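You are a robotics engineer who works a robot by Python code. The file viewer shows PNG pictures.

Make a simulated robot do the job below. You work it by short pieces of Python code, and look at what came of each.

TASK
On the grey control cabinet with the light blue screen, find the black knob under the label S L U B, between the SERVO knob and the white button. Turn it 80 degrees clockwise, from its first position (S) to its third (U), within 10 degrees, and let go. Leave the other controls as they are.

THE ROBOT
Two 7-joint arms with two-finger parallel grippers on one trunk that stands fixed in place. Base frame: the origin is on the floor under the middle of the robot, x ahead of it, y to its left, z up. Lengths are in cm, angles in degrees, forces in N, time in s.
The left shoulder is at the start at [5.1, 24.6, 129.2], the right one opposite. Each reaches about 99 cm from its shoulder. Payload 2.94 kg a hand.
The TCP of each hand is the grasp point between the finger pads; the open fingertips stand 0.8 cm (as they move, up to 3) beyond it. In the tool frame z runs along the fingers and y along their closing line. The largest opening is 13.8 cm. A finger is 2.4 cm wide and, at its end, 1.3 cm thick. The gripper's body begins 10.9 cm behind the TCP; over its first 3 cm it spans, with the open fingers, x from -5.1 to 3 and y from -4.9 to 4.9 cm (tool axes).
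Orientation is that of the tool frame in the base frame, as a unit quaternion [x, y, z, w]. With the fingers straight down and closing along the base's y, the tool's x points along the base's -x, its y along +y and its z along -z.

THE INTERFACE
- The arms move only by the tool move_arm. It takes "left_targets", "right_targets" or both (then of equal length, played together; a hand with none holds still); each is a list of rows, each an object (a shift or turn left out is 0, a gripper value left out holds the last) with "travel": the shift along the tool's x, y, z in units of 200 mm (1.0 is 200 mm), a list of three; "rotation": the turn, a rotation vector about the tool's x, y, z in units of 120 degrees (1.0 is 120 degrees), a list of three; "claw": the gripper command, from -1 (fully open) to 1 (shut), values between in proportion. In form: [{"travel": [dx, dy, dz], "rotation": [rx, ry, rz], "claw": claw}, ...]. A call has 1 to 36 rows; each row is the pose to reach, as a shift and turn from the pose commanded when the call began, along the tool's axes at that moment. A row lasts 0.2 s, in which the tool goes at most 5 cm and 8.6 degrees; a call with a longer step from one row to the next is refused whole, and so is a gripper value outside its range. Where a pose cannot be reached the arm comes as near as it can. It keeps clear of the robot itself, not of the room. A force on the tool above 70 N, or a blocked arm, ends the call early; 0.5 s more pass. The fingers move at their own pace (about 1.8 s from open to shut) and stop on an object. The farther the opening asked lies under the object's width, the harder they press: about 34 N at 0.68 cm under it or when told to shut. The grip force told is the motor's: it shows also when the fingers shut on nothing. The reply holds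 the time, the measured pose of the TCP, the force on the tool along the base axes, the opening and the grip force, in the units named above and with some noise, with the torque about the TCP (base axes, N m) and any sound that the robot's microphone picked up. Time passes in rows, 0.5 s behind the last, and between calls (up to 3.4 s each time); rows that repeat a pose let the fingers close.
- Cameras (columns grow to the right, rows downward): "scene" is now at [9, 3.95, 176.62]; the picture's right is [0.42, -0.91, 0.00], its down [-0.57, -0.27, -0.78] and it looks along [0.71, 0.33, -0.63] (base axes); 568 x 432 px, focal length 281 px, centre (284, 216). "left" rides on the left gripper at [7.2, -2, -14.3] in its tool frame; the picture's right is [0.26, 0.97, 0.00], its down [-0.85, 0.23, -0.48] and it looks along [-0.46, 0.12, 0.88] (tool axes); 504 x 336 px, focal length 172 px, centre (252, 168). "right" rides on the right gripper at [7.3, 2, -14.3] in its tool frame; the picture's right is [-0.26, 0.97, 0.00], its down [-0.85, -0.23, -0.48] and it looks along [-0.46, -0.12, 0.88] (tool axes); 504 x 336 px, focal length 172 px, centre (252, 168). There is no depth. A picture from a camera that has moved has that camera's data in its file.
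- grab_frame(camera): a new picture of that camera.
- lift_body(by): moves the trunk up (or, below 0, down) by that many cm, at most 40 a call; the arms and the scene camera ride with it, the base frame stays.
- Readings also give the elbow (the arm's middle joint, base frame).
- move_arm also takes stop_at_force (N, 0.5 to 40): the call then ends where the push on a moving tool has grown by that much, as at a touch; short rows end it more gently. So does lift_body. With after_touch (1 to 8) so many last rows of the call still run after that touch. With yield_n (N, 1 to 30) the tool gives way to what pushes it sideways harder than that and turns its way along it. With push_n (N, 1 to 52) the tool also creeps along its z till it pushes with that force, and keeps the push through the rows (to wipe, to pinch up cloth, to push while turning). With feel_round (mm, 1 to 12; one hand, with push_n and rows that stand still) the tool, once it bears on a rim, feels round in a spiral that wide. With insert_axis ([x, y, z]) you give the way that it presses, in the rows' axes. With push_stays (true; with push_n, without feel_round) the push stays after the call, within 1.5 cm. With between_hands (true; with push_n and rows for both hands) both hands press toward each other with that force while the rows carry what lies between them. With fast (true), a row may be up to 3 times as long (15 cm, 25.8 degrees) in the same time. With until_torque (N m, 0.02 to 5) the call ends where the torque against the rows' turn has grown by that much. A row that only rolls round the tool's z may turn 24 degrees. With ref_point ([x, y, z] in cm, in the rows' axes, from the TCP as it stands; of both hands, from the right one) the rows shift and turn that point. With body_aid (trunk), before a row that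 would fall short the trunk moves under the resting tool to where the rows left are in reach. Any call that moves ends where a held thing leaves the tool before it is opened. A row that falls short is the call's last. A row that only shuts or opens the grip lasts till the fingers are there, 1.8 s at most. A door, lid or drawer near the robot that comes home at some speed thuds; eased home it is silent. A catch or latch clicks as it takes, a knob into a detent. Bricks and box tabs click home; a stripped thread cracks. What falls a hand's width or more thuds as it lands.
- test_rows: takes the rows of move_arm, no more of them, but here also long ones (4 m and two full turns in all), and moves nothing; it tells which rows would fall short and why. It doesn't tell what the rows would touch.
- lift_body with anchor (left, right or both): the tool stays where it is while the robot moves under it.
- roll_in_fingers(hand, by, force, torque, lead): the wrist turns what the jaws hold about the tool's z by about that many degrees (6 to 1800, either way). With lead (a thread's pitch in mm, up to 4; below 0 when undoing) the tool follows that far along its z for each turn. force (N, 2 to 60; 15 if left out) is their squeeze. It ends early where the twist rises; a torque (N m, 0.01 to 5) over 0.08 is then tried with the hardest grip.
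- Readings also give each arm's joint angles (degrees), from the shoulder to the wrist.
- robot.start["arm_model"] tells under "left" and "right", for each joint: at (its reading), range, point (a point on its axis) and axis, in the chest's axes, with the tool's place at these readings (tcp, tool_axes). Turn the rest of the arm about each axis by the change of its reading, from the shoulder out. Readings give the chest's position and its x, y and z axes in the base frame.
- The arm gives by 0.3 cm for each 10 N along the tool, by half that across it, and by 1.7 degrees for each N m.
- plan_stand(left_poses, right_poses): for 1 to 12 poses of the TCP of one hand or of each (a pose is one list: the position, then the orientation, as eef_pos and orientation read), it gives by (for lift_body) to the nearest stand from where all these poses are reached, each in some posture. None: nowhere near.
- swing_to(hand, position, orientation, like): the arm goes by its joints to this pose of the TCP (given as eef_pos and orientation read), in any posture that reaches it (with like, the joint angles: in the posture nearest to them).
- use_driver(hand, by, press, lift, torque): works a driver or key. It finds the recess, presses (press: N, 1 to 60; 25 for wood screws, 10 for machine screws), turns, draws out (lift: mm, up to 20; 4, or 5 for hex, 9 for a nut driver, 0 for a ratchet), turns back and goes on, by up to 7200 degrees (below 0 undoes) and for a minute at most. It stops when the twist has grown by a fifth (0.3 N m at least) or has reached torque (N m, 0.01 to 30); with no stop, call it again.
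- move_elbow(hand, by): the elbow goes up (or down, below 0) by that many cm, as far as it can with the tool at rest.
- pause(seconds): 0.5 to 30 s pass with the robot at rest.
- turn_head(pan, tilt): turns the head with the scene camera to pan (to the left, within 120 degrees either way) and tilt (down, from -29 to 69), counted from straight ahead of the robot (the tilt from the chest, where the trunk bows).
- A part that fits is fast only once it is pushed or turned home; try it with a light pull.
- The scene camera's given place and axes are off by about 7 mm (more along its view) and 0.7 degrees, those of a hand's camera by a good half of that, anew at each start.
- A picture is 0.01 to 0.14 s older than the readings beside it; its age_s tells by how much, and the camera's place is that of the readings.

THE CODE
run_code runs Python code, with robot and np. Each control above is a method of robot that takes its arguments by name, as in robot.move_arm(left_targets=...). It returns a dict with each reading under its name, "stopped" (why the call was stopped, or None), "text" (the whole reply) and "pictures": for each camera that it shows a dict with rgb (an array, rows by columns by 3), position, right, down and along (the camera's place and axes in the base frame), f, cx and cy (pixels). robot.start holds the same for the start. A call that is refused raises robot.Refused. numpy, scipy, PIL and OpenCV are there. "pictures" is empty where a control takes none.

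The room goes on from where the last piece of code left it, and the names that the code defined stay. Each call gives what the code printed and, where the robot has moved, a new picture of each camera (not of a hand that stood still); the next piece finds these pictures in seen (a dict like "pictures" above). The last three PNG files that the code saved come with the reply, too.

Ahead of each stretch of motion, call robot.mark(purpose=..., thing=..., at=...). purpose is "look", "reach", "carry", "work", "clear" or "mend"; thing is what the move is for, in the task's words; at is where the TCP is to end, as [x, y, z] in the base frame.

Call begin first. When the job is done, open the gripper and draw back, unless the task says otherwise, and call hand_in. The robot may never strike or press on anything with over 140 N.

Request:
begin()

```text
The code runs in /workdir/runs/start0.
clock: 0.0
left_eef_pos: [43.84, 34.32, 118.31]
left_orientation: [0.0, 1.0, 0.0, 0.0]
left_contact_force: [0.2, 0.3, 0.1]
left_ft_torque: [-0.04, 0.03, 0.0]
left_opening: 13.79
left_finger_force: 0.1
left_joint angles: [58.4, 84.7, -27.6, 128.9, 109.7, -106.7, 62.0]
left_elbow: [19.93, 59.01, 133.09]
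right_eef_pos: [42.76, -6.52, 123.87]
right_orientation: [0.001, 1.0, 0.0, 0.0]
right_contact_force: [-0.2, -0.2, 0.6]
right_ft_torque: [-0.02, 0.01, 0.01]
right_opening: 13.77
right_finger_force: 0.0
right_joint angles: [125.3, 58.3, -87.2, 122.7, 126.3, -79.4, 84.9]
right_elbow: [30.62, -40.08, 153.89]
trunk travel left (down, up): [-45.4, 28.0]
chest position: [1.28, 0.06, 128.33]
chest axes: [[0.9994, -0.0004, -0.0335], [0.0004, 1.0, -0.0002], [0.0335, 0.0002, 0.9994]]
head pan, tilt: [25.2, 38.8]
at 0 s; pictures: scene, right, left
```

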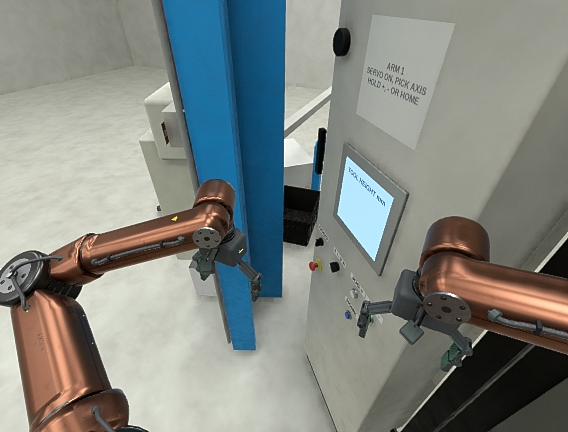

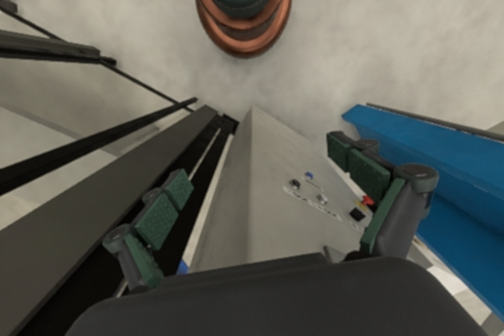

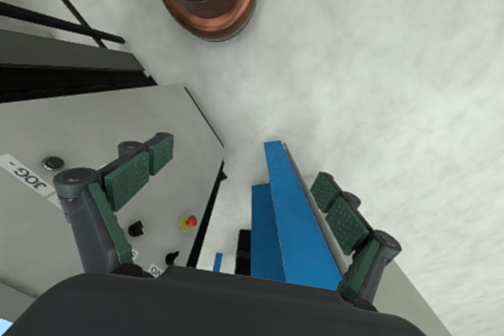

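```python
from PIL import Image
import cv2
S=robot.start
print(S.keys())
for k,p in S['pictures'].items():
    print(k,{a:(np.round(b,4).tolist() if a!='rgb' else b.shape) for a,b in p.items()})
print(S['arm_model'])
def crop(p,x0,y0,x1,y1,s,name):
    im=Image.fromarray(np.asarray(p['rgb']).astype(np.uint8)).crop((x0,y0,x1,y1)).resize(((x1-x0)*s,(y1-y0)*s),Image.BICUBIC); im.save(name)
P0=S['pictures']
crop(P0['scene'],290,200,420,350,7,'a.png')
crop(P0['left'],0,130,230,300,5,'b.png')
crop(P0['right'],260,150,400,260,7,'c.png')
```

```text
dict_keys(['stopped', 'text', 'clock', 'left_eef_pos', 'left_orientation', 'left_contact_force', 'left_ft_torque', 'left_opening', 'left_finger_force', 'left_joint angles', 'left_elbow', 'right_eef_pos', 'right_orientation', 'right_contact_force', 'right_ft_torque', 'right_opening', 'right_finger_force', 'right_joint angles', 'right_elbow', 'trunk travel left (down, up)', 'chest position', 'chest axes', 'head pan, tilt', 'pictures', 'arm_model'])
scene {'position': [9.0, 3.95, 176.62], 'right': [0.425, -0.9052, 0.0001], 'down': [-0.5669, -0.2662, -0.7796], 'along': [0.7057, 0.3313, -0.6263], 'f': 281.4, 'cx': 284.0, 'cy': 216.0, 'age_s': 0.091, 'rgb': (432, 568, 3)}
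right {'position': [35.59, -4.48, 138.09], 'right': [0.2624, 0.965, 0.0007], 'down': [0.8485, -0.2311, 0.476], 'along': [0.4595, -0.1242, -0.8794], 'f': 172.0, 'cx': 252.0, 'cy': 168.0, 'age_s': 0.074, 'rgb': (336, 504, 3)}
left {'position': [36.97, 32.29, 132.68], 'right': [-0.2613, 0.9653, -0.0006], 'down': [0.8485, 0.2299, 0.4766], 'along': [0.4602, 0.1241, -0.8791], 'f': 172.0, 'cx': 252.0, 'cy': 168.0, 'age_s': 0.071, 'rgb': (336, 504, 3)}
{'left': {'at': [58.44, 84.65, -27.64, 128.94, 109.7, -106.71, 62.01], 'range': [[-66.0, 170.0], [-23.0, 147.0], [-147.0, 147.0], [2.0, 144.0], [-164.0, 164.0], [-115.0, 115.0], [-172.0, 172.0]], 'point': [[1.97, 17.47, 0.02], [3.83, 24.55, 1.01], [7.49, 35.13, 1.93], [18.68, 58.77, 5.51], [25.99, 51.09, 9.96], [42.1, 34.28, 17.26], [42.28, 34.28, 11.76]], 'axis': [[0.0001, -0.9553, -0.2957], [0.5232, -0.252, 0.8141], [-0.3265, -0.9417, -0.0816], [0.4547, -0.0808, -0.887], [-0.4393, 0.846, -0.3022], [-0.8827, -0.469, -0.0298], [-0.0336, -0.0002, 0.9994]], 'slides': [False, False, False, False, False, False, False], 'tcp': [42.96, 34.28, -8.43], 'tool_axes': [[-0.9994, 0.0004, -0.0336], [0.0003, 1.0, 0.0003], [0.0336, 0.0002, -0.9994]]}, 'right': {'at': [125.32, 58.25, -87.23, 122.67, 126.35, -79.4, 84.88], 'range': [[-66.0, 170.0], [-23.0, 147.0], [-147.0, 147.0], [2.0, 144.0], [-164.0, 164.0], [-115.0, 115.0], [-172.0, 172.0]], 'point': [[1.97, -17.52, 0.01], [3.75, -23.9, 3.3], [10.66, -29.5, 10.16], [28.38, -39.9, 26.73], [31.94, -28.96, 26.67], [40.69, -6.54, 22.67], [40.88, -6.54, 17.17]], 'axis': [[-0.0001, -0.9554, 0.2953], [0.5784, -0.2409, -0.7793], [0.615, -0.4989, 0.6107], [-0.6036, 0.2004, 0.7717], [0.0951, 0.9791, -0.1799], [0.9953, -0.0904, 0.0341], [0.0343, 0.0009, -0.9994]], 'slides': [False, False, False, False, False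, False, False], 'tcp': [41.58, -6.52, -3.02], 'tool_axes': [[-0.9994, 0.0012, -0.0343], [0.0011, 1.0, 0.001], [0.0343, 0.0009, -0.9994]]}}
at 0 s; pictures: a.png, b.png, c.png
```

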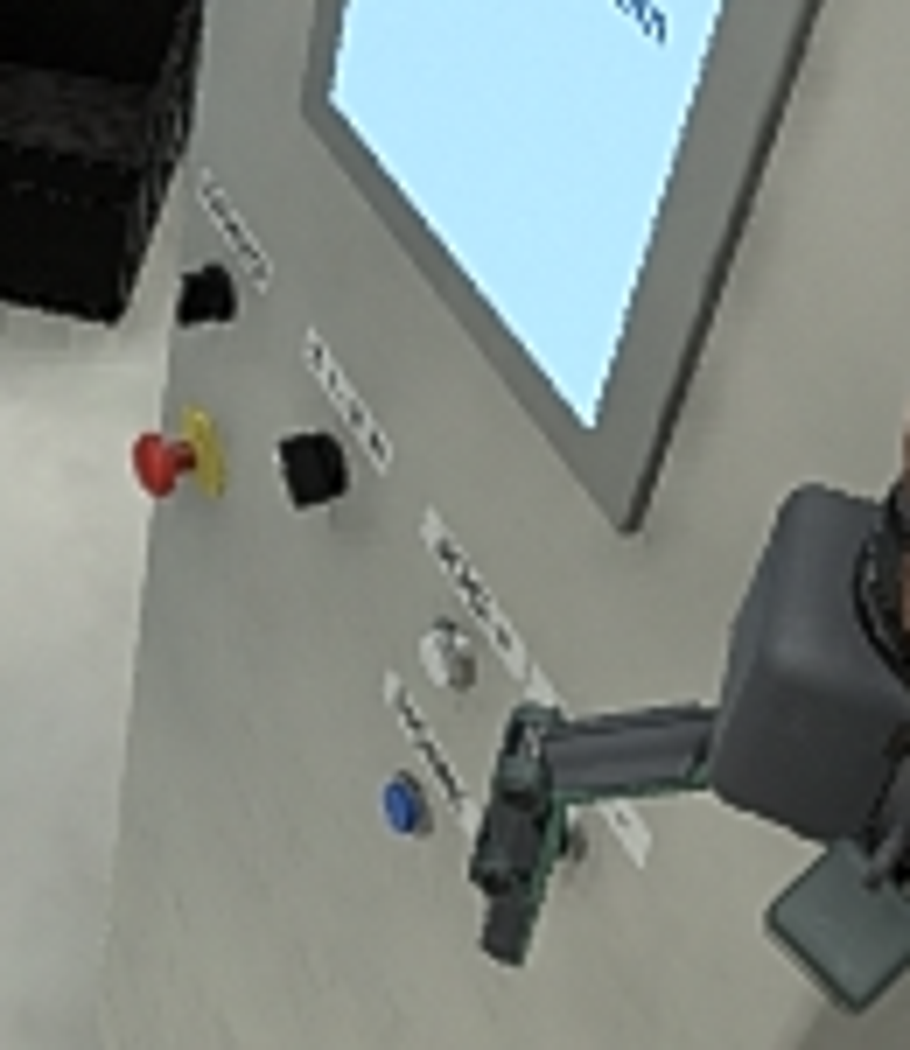

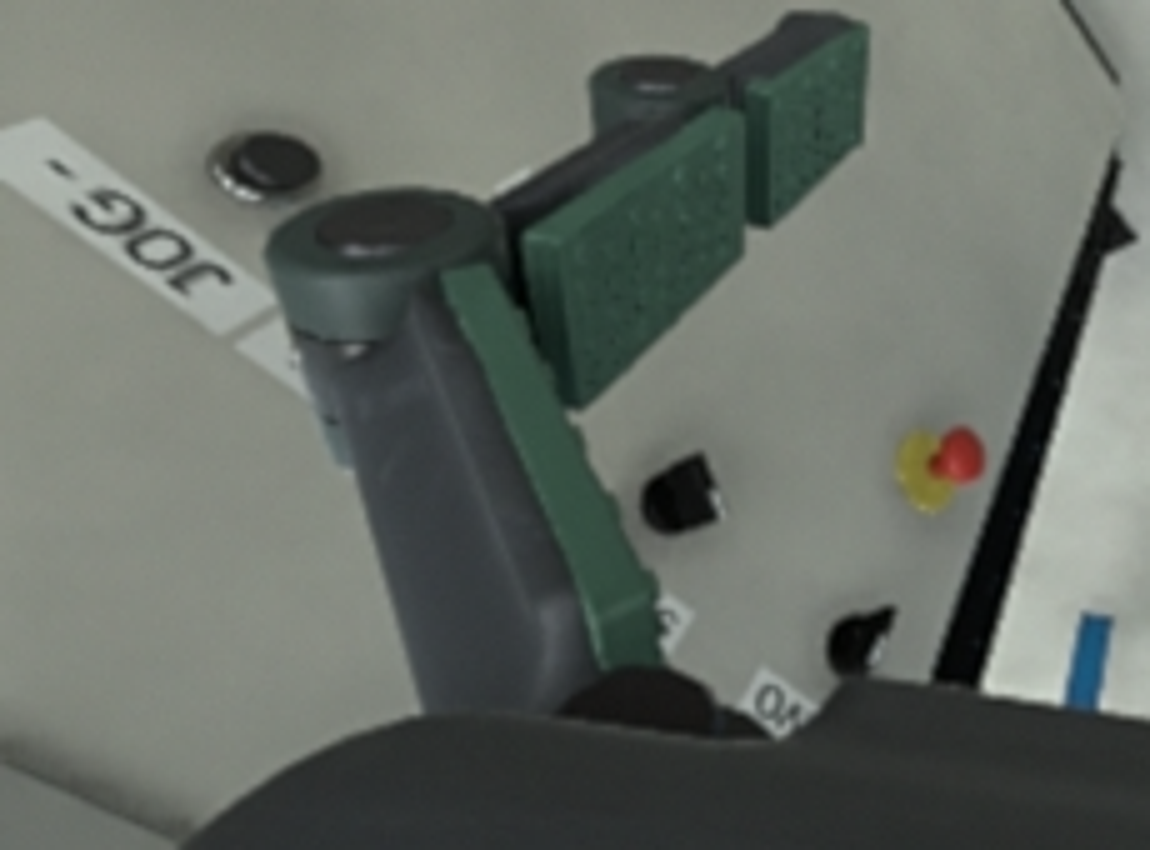

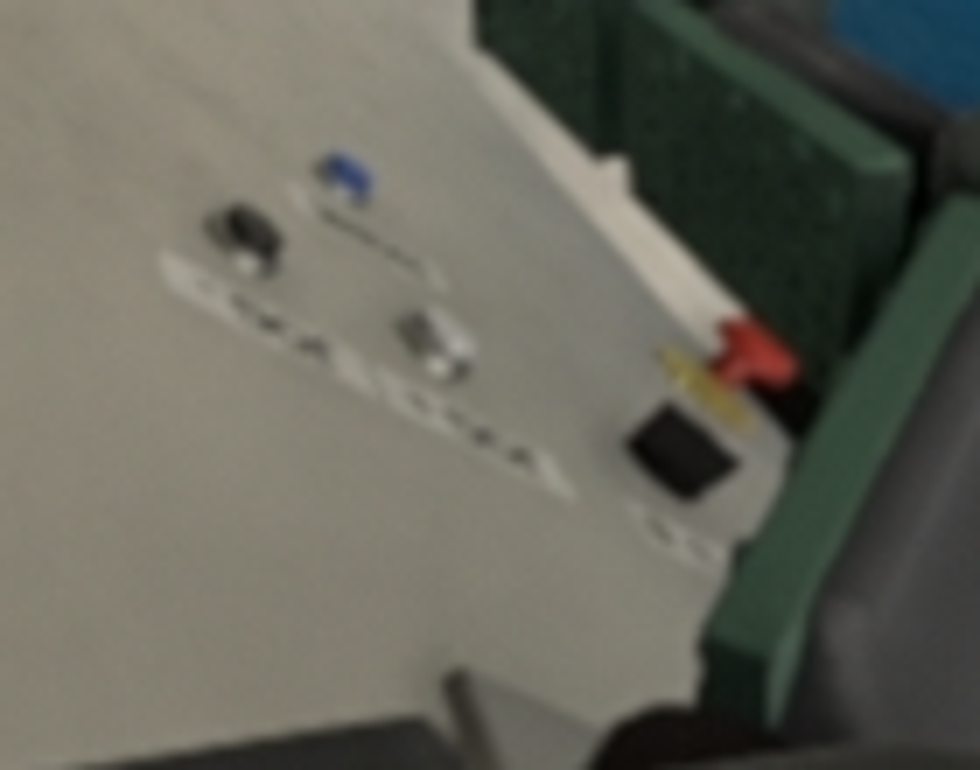

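```python
def ray(p,u,v):
    d=np.array(p['along'])+np.array(p['right'])*(u-p['cx'])/p['f']+np.array(p['down'])*(v-p['cy'])/p['f']
    return np.array(p['position'],float),d/np.linalg.norm(d)
def tri(obs):
    A=np.zeros((3,3));b=np.zeros(3);R_=[]
    for p,u,v in obs:
        o,d=ray(p,u,v);M=np.eye(3)-np.outer(d,d);A+=M;b+=M@o;R_.append((M,o))
    x=np.linalg.solve(A,b)
    return x,[round(float(np.linalg.norm(M@(x-o))),2) for M,o in R_]
def proj(p,x):
    d=np.asarray(x)-np.array(p['position']);z=d@np.array(p['along'])
    return np.stack([p['cx']+p['f']*(d@np.array(p['right']))/z,p['cy']+p['f']*(d@np.array(p['down']))/z],-1)
s=lambda x,y:(P0['scene'],290+x/7,200+y/7)
l=lambda x,y:(P0['left'],x/5,130+y/5)
r=lambda x,y:(P0['right'],260+x/7,150+y/7)
pts={'knob':[s(312,468),l(682,495),r(682,452)],'servo':[s(207,295),l(858,642)],'red':[s(157,463),l(960,455),r(760,352)],
'yellow':[s(203,452),l(926,471),r(708,388)],
'white':[s(445,655),r(440,340)],'blue':[s(402,803),r(348,175)],'jog-':[l(275,162),r(250,232)],
'joglab_br':[s(643,868),l(42,117),r(165,250)],'screen corner':[s(630,532),r(455,672)]}
for k,o in pts.items():
    x,e=tri(o);print(k,x.round(2),e)
for k in P0: Image.fromarray(P0[k]['rgb']).resize((P0[k]['rgb'].shape[1]*2,P0[k]['rgb'].shape[0]*2),Image.BICUBIC).save(k+'.png')
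```

```text
knob [ 74.19  14.67 103.89] [0.96, 0.48, 0.7]
servo [ 80.65  23.47 105.9 ] [0.09, 0.09]
red [81.82 24.61 91.77] [1.1, 0.43, 0.74]
yellow [83.98 22.53 91.47] [1.16, 0.55, 0.77]
white [69.54  6.86 99.72] [0.6, 0.6]
blue [71.59  7.43 84.05] [0.49, 0.49]
jog- [ 60.89  -0.25 103.16] [0.19, 0.19]
joglab_br [ 57.8   -2.97 106.74] [0.77, 0.44, 0.46]
screen corner [ 62.54   1.05 118.98] [0.52, 0.52]
at 0 s; pictures: scene.png, right.png, left.png
```

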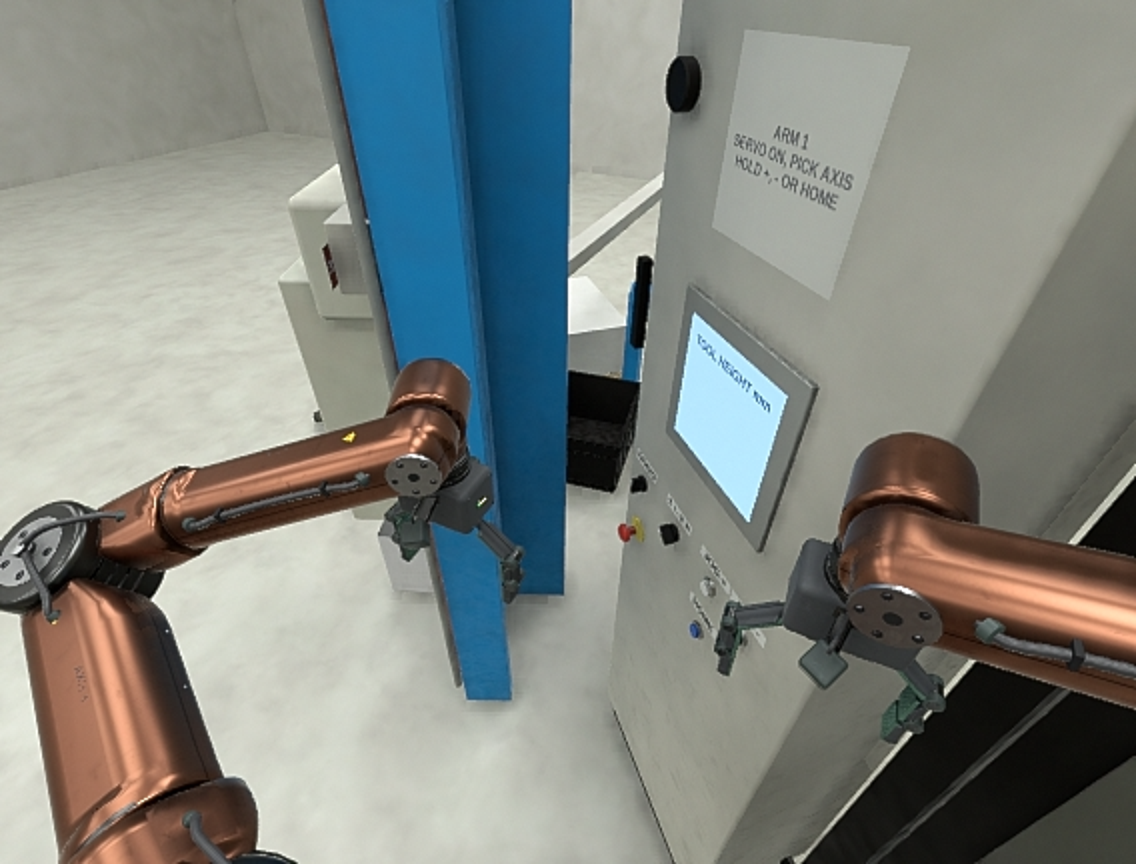

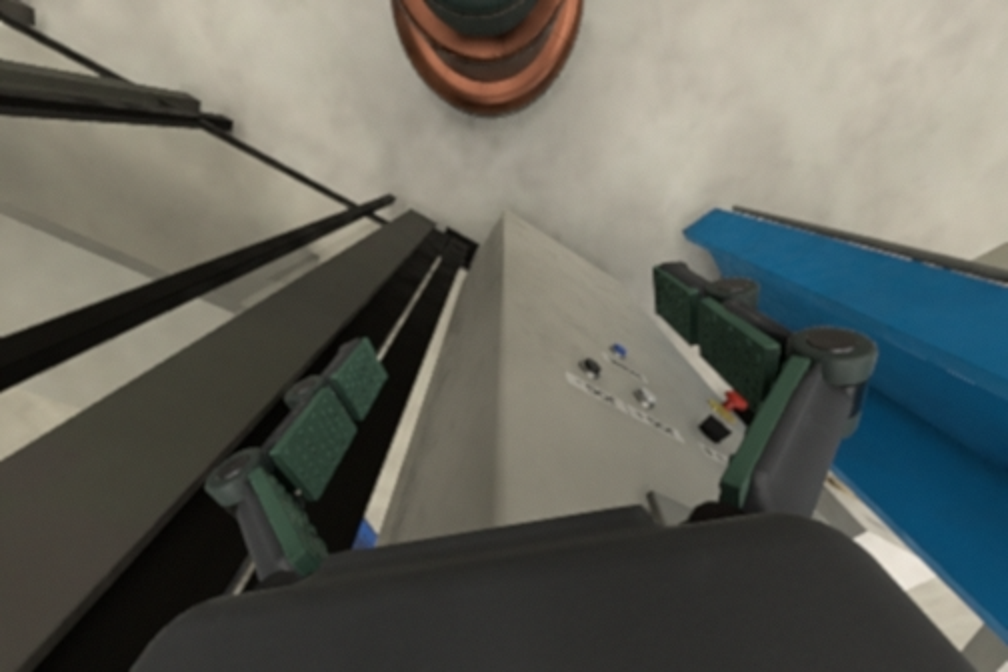

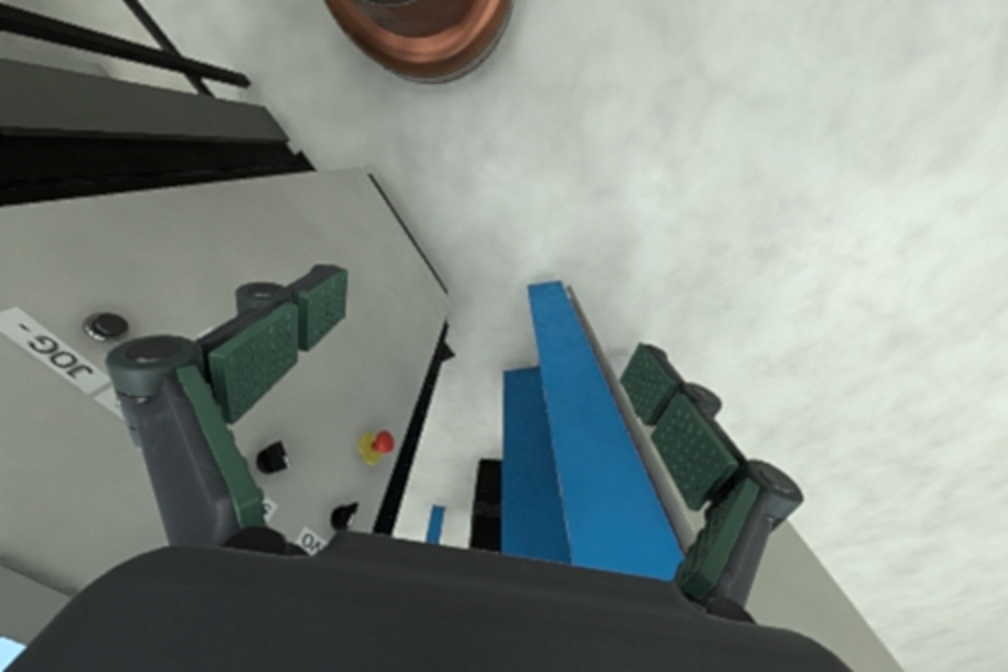

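```python
def onz(p,u,v,z=0):
    o,d=ray(p,u,v);return o+d*(z-o[2])/d[2]
for n,c,u,v in [('col a','scene',468,699),('col b','scene',511,699),('col b','left',529,286),('col a','left',560,282),('col a','right',718,209),('col b','right',683,232),
  ('col2','scene',563,594),('col2','left',504,371),('cab far','scene',612,708),('cab far','left',446,293),('cab near','left',370,174),('cab near','right',507,211),('cab mid','scene',672,862)]:
    print(n,c,onz(P0[c],u/2,v/2).round(1))
# averaged pictures
def avg(cam,n=6):
    ps=[robot.grab_frame(camera=cam) for _ in range(n)]
    ps=[p['pictures'][cam] if 'pictures' in p else p for p in ps]
    q=dict(ps[-1]);q['rgb']=np.mean([p['rgb'].astype(float) for p in ps],0).round().astype(np.uint8);return q
A0={c:avg(c,4) for c in ['scene','left','right']}
crop(A0['scene'],305,220,365,290,14,'a.png')
crop(A0['left'],115,205,205,285,12,'b.png')
crop(A0['scene'],320,0,470,290,4,'c.png')
```

```text
col a scene [73.  68.8  0. ]
col b scene [78.8 56.6  0. ]
col b left [81.4 54.8  0. ]
col a left [76.5 66.4  0. ]
col a right [76.1 69.   0. ]
col b right [81.4 56.   0. ]
col2 scene [120.9  58.5   0. ]
col2 left [124.3  55.8   0. ]
cab far scene [89.7 26.7  0. ]
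cab far left [93.3 22.8  0. ]
cab near left [ 56.5 -11.    0. ]
cab near right [55.7 -8.7  0. ]
cab mid scene [59.7 -1.7  0. ]
at 0 s; pictures: a.png, b.png, c.png
```

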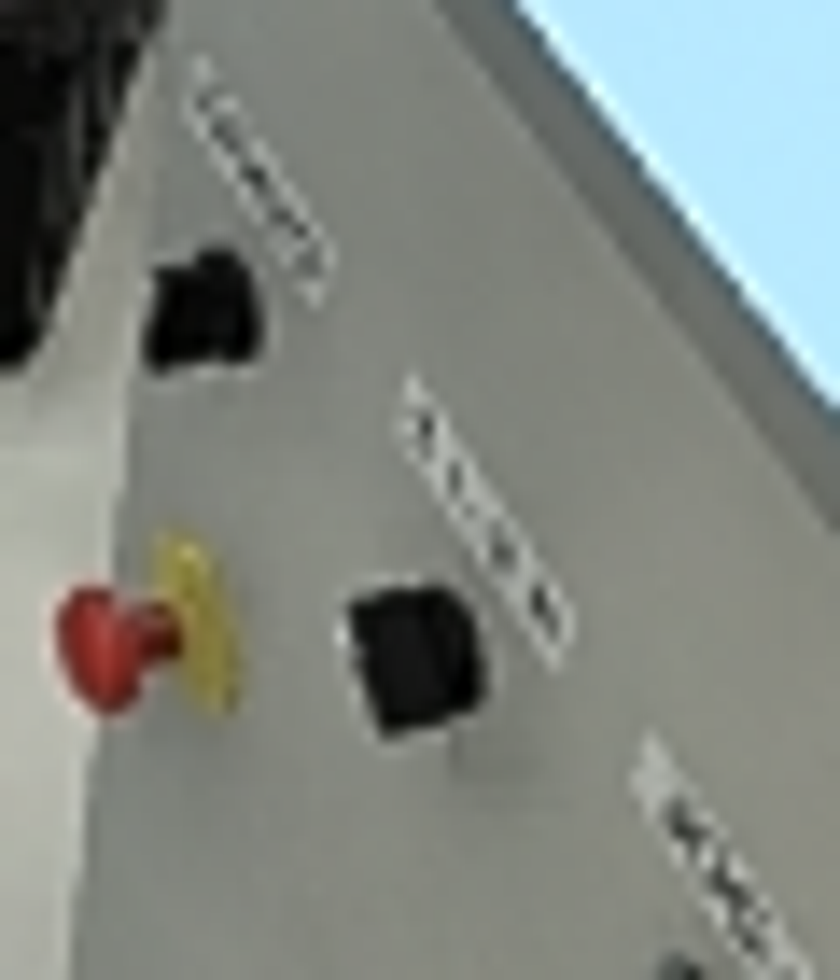

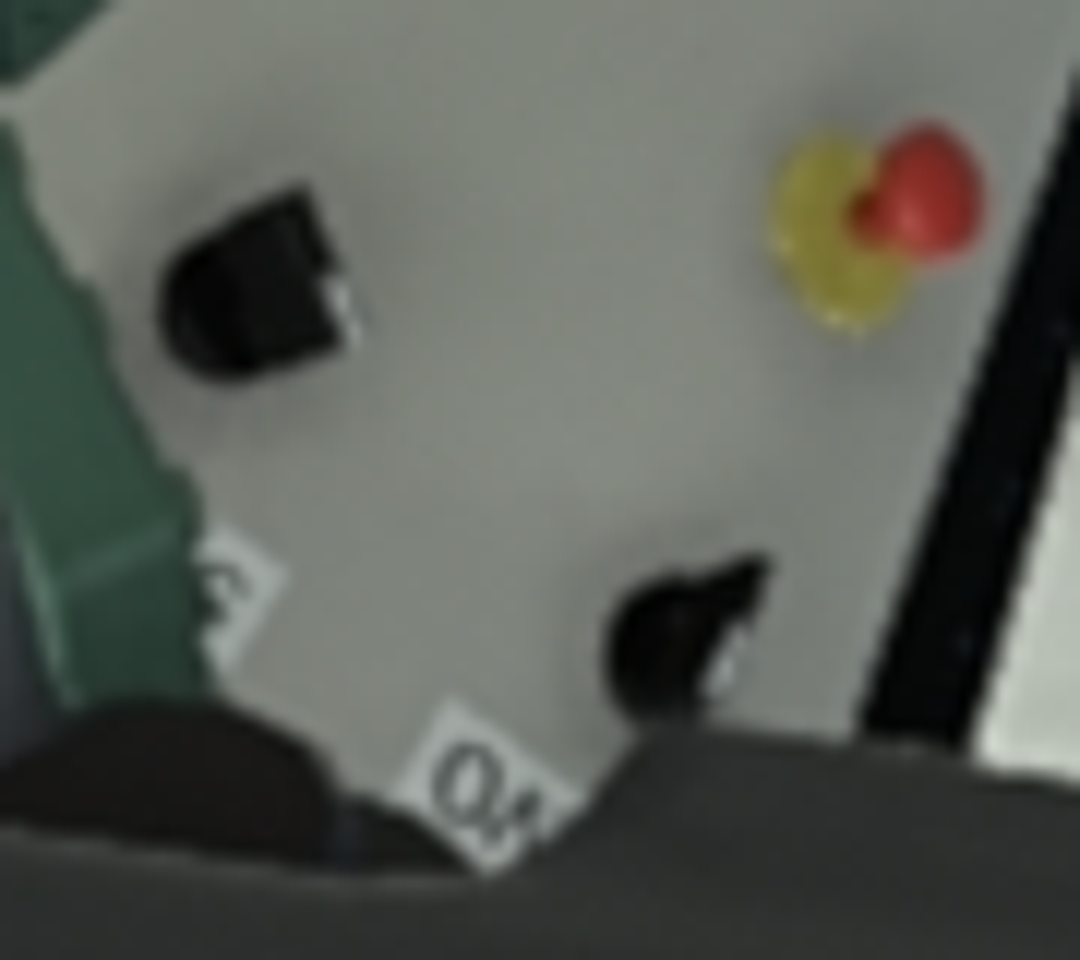

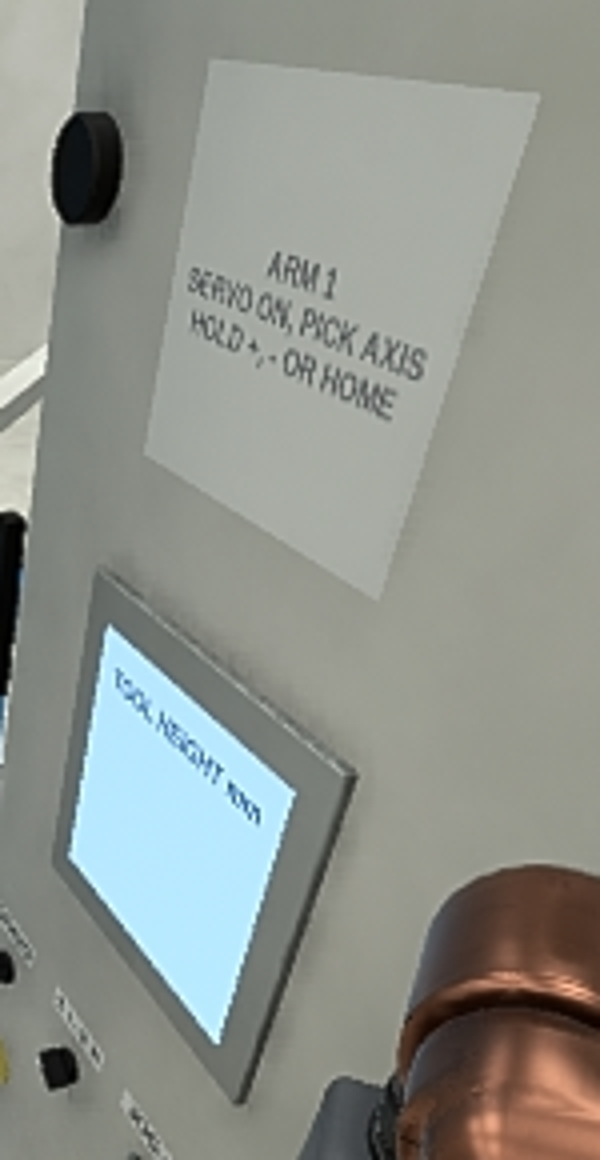

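```python
def hdir(p,a,b):
    n=np.cross(ray(p,*a)[1],ray(p,*b)[1]);d=np.cross(n,[0,0,1]);d/=np.linalg.norm(d)
    if d[0]<0:d=-d
    return np.degrees(np.arctan2(d[1],d[0]))
c=lambda x,y:(320+x/4,y/4)
for a,b in [((210,59),(541,94)),((144,454),(378,601)),((108,624),(296,793)),((69,857),(218,1044))]:
    print(hdir(P0['scene'],c(*a),c(*b)))
print('left floor',hdir(P0['left'],(185,87),(223,146.5)))
print('left label',hdir(P0['left'],(42/5,130+117/5),(275/5,130+305/5)),hdir(P0['left'],(0,130+182/5),(115+490/12,205+875/12)))
print('right floor',hdir(P0['right'],(507/2,211/2),(655/2,305/2)))
print('right label',hdir(P0['right'],(260+165/7,150+285/7),(260+575/7,150+500/7)))
def rect(p,c0,ang,w=40,h=30,s=25,name=None):
    t=np.array([np.cos(np.radians(ang)),np.sin(np.radians(ang)),0])
    U,V=np.meshgrid((np.arange(w*s)+.5)/s-w/2,(np.arange(h*s)+.5)/s-h/2)
    X=c0-U[...,None]*t-V[...,None]*np.array([0,0,1.])
    uv=(proj(p,X)-0.5).astype(np.float32)
    im=cv2.remap(p['rgb'],uv[...,0],uv[...,1],cv2.INTER_CUBIC)
    if name: Image.fromarray(im).save(name)
    return im
K=np.array([74.2,14.7,103.9])
rect(A0['scene'],K,43,name='a.png');rect(A0['left'],K,43,name='b.png')
```

```text
47.22146406633229
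44.21136730897453
43.7893542435547
44.32101166350308
left floor 42.58724856508835
left label 40.09188480303722 43.382440597377084
right floor 43.738265575164576
right label 43.47083133379359
at 0 s; pictures: a.png, b.png
```

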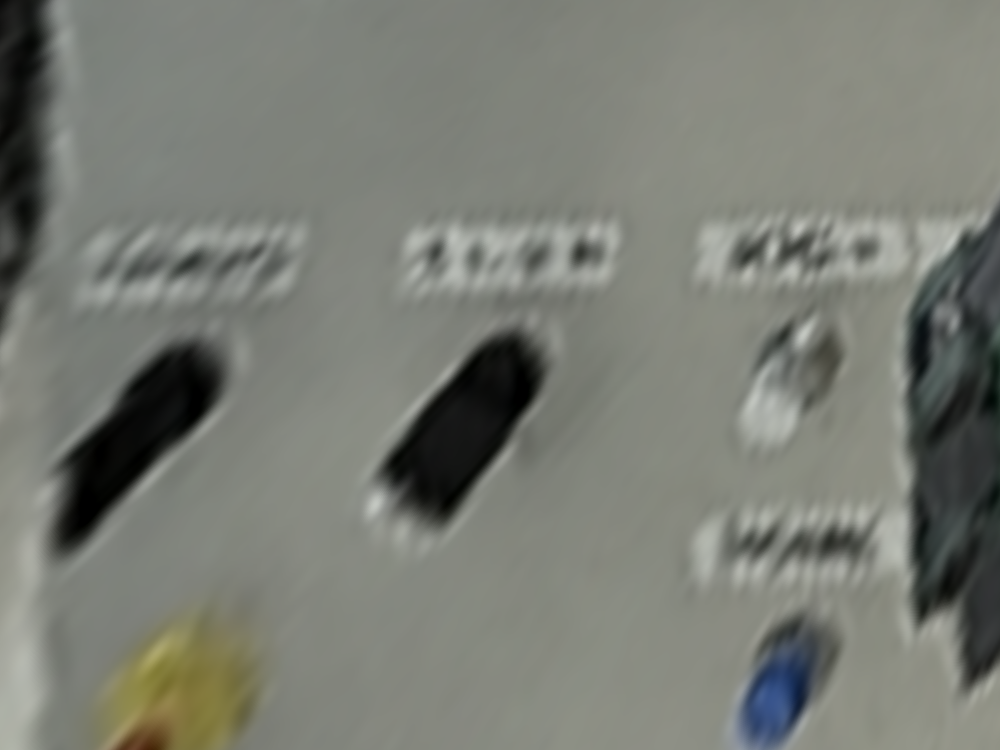

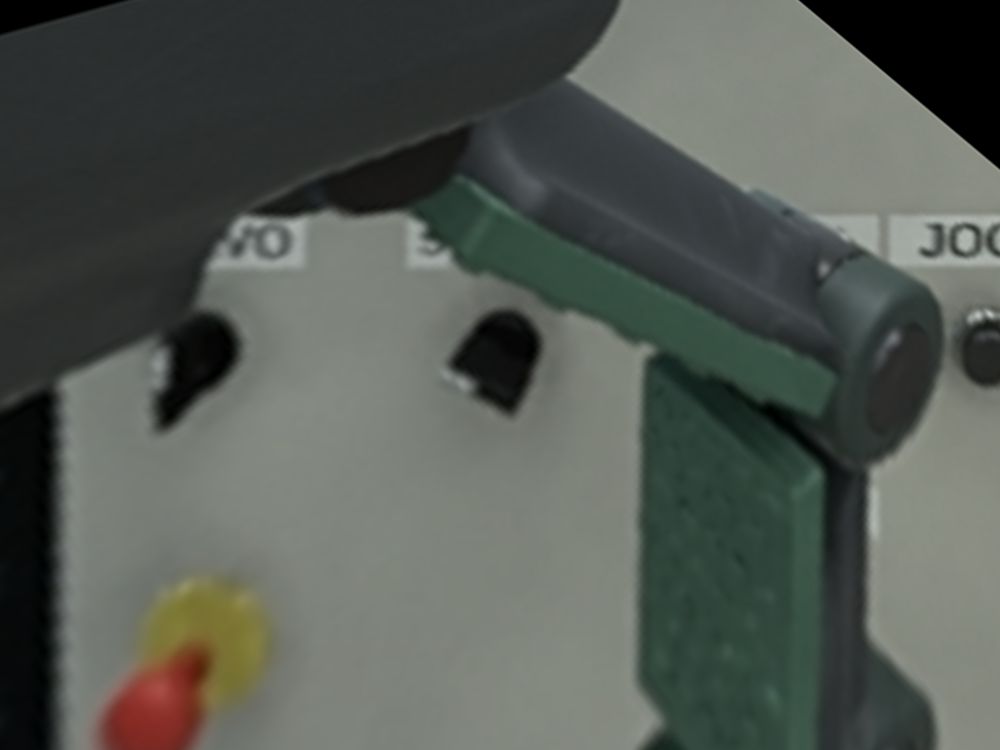

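```python
from scipy.spatial.transform import Rotation as Ro, Slerp
up=np.array([0,0,1.])
def frame(ang):
    t=np.array([np.cos(np.radians(ang)),np.sin(np.radians(ang)),0]);return t,np.array([t[1],-t[0],0])
def toolR(ang,a):
    t,n=frame(ang);p=np.cos(np.radians(a))*up-np.sin(np.radians(a))*t
    x=-p;return Ro.from_matrix(np.stack([x,np.cross(n,x),n],1))
claw=lambda w:float(np.clip(1-2*w/13.8,-1,1))
def row(p0,R0,p,R,w=None):
    d={'travel':(R0.inv().apply(p-p0)/20).tolist(),'rotation':((R0.inv()*R).as_rotvec(degrees=True)/120).tolist()}
    if w is not None:d['claw']=claw(w)
    return d
def path(p0,R0,p1,R1,N,w0=None,w1=None):
    sl=Slerp([0,1],Ro.concatenate([R0,R1]));rows=[]
    for i in range(1,N+1):
        u=0.5-0.5*np.cos(np.pi*i/N)
        rows.append(row(p0,R0,p0+(p1-p0)*u,sl(u),None if w1 is None else w0+(w1-w0)*u))
    return rows
t,n=frame(43.5)
p0=np.array(S['left_eef_pos']);R0=Ro.from_quat(S['left_orientation'])
Rg=toolR(43.5,-60);Re=toolR(43.5,20)
pre=K-9.5*n;g=K-2.5*n
rows=path(p0,R0,pre,Rg,18,13.8,4.0)
print(pre,(R0.inv()*Rg).magnitude()*57.3)
tst=rows+[row(p0,R0,(pre+g)/2,Rg),row(p0,R0,g,Rg)]+[row(p0,R0,g,toolR(43.5,a)) for a in range(-52,29,8)]+[row(p0,R0,g-10*n,Re)]
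print(robot.test_rows(left_targets=tst)['text'])
print(robot.plan_stand(left_poses=[list(p)+list(R.as_quat()) for p,R in [(pre,Rg),(g,Rg),(g,Re)]])['text'])
```

```text
[ 67.66063153  21.59105652 103.9       ] 90.79825648835279
every row is in reach
by: 0.0
at 0 s; pictures: scene
```

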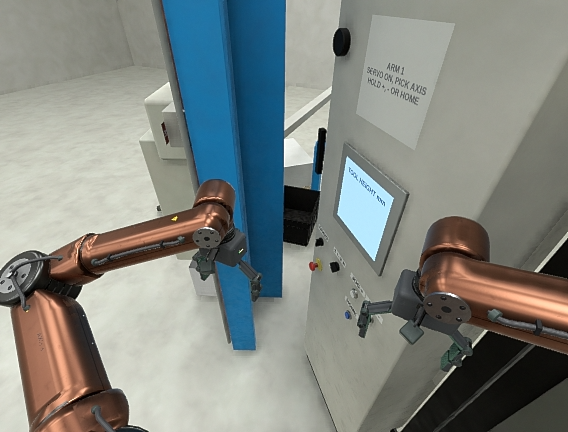

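```python
robot.mark(purpose='reach',thing='black knob under the label S L U B',at=pre.round(1).tolist())
r1=robot.move_arm(left_targets=rows)
print(r1['text'])
pc,Rc=pre.copy(),Rg
A1={c:avg(c,4) for c in ['scene','left']}
crop(A1['left'],0,0,504,336,2,'a.png')
u,v=proj(A1['left'],K).astype(int);print(u,v)
crop(A1['left'],u-45,v-40,u+45,v+50,11,'b.png')
crop(A1['scene'],270,220,370,300,10,'c.png')
```

```text
clock: 4.2
left_eef_pos: [67.73, 21.74, 103.94]
left_orientation: [-0.084, 0.702, -0.567, 0.422]
left_contact_force: [-1.1, 0.9, 0.0]
left_ft_torque: [0.0, 0.0, 0.0]
left_opening: 4.0
left_finger_force: 0.0
left_joint angles: [16.8, 45.1, -13.7, 104.5, 106.9, -25.1, 4.7]
left_elbow: [15.47, 50.26, 102.99]
right_eef_pos: [42.79, -6.49, 123.85]
right_orientation: [0.001, 1.0, 0.0, 0.0]
right_contact_force: [0.0, -0.2, 0.7]
right_ft_torque: [-0.02, -0.01, 0.02]
right_opening: 13.77
right_finger_force: 0.1
right_joint angles: [125.3, 58.2, -87.2, 122.6, 126.3, -79.4, 84.9]
right_elbow: [30.62, -40.08, 153.89]
left joints allow a turn about the tool's z of: [180.0, -210.0]
trunk travel left (down, up): [-45.4, 28.0]
chest position: [1.28, 0.06, 128.33]
chest axes: [[0.9994, 0.0, -0.0335], [0.0, 1.0, -0.0002], [0.0335, 0.0002, 0.9994]]
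head pan, tilt: [25.2, 38.8]
252 134
at 4 s; pictures: scene, left, a.png, b.png, c.png
```

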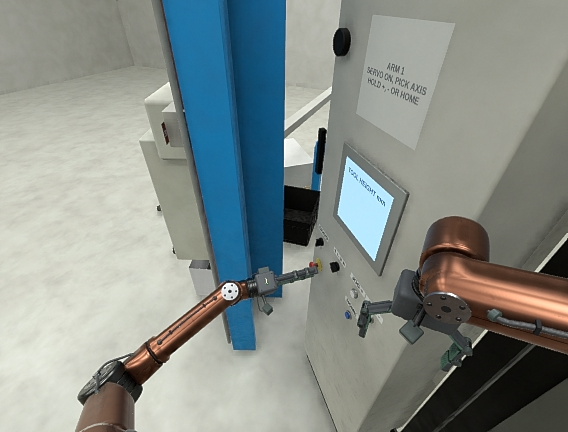

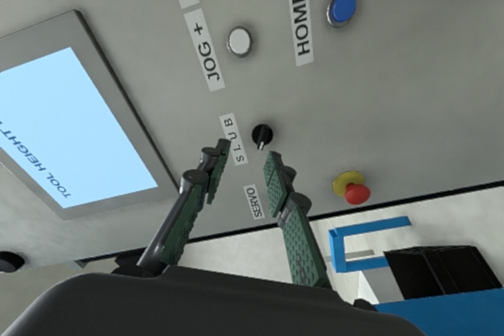

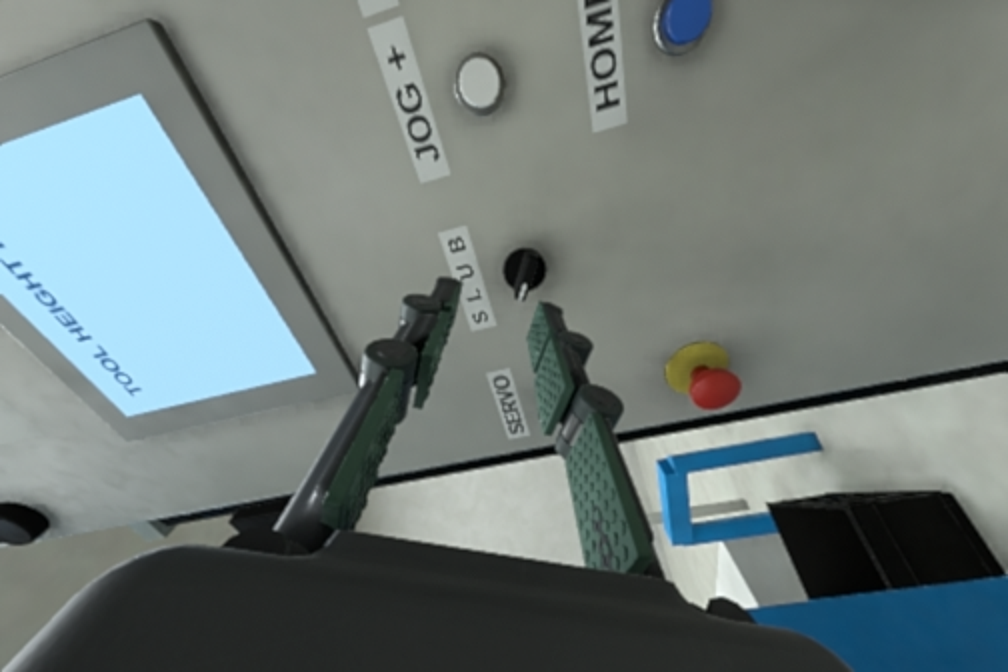

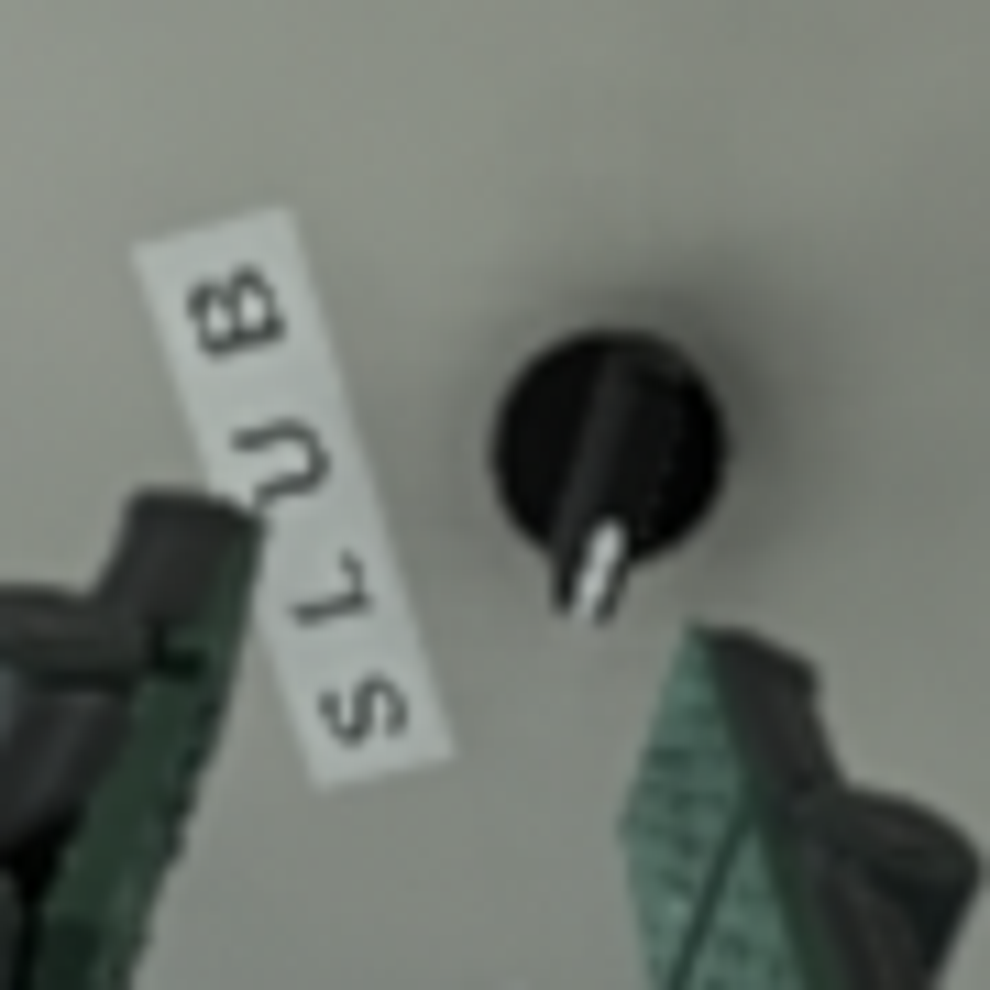

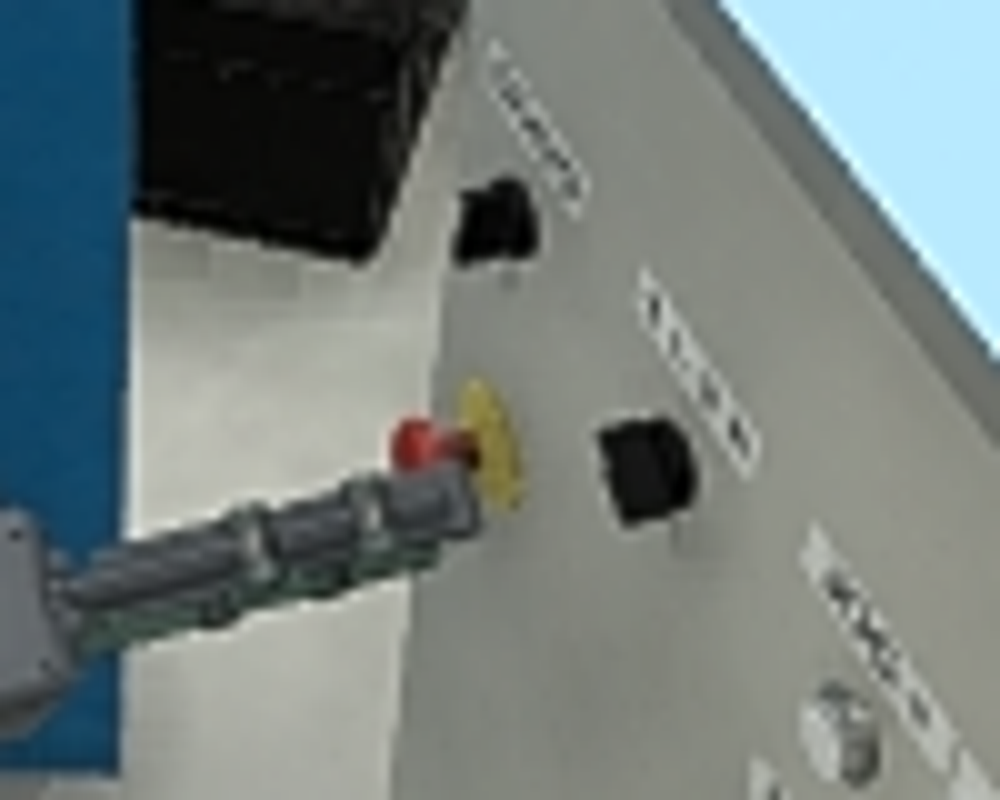

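```python
crop(A1['left'],170,0,270,100,10,'a.png')
crop(A1['left'],200,110,300,230,9,'b.png')
crop(A0['left'],0,145,80,215,12,'c.png')
print({a:np.round(b,4).tolist() for a,b in A1['left'].items() if a!='rgb'})
```

```text
{'position': [52.81, 26.91, 102.08], 'right': [0.1834, 0.1742, -0.9675], 'down': [0.2899, 0.9309, 0.2225], 'along': [0.9393, -0.3214, 0.1202], 'f': 172.0, 'cx': 252.0, 'cy': 168.0, 'age_s': 0.086}
at 4 s; pictures: a.png, b.png, c.png
```

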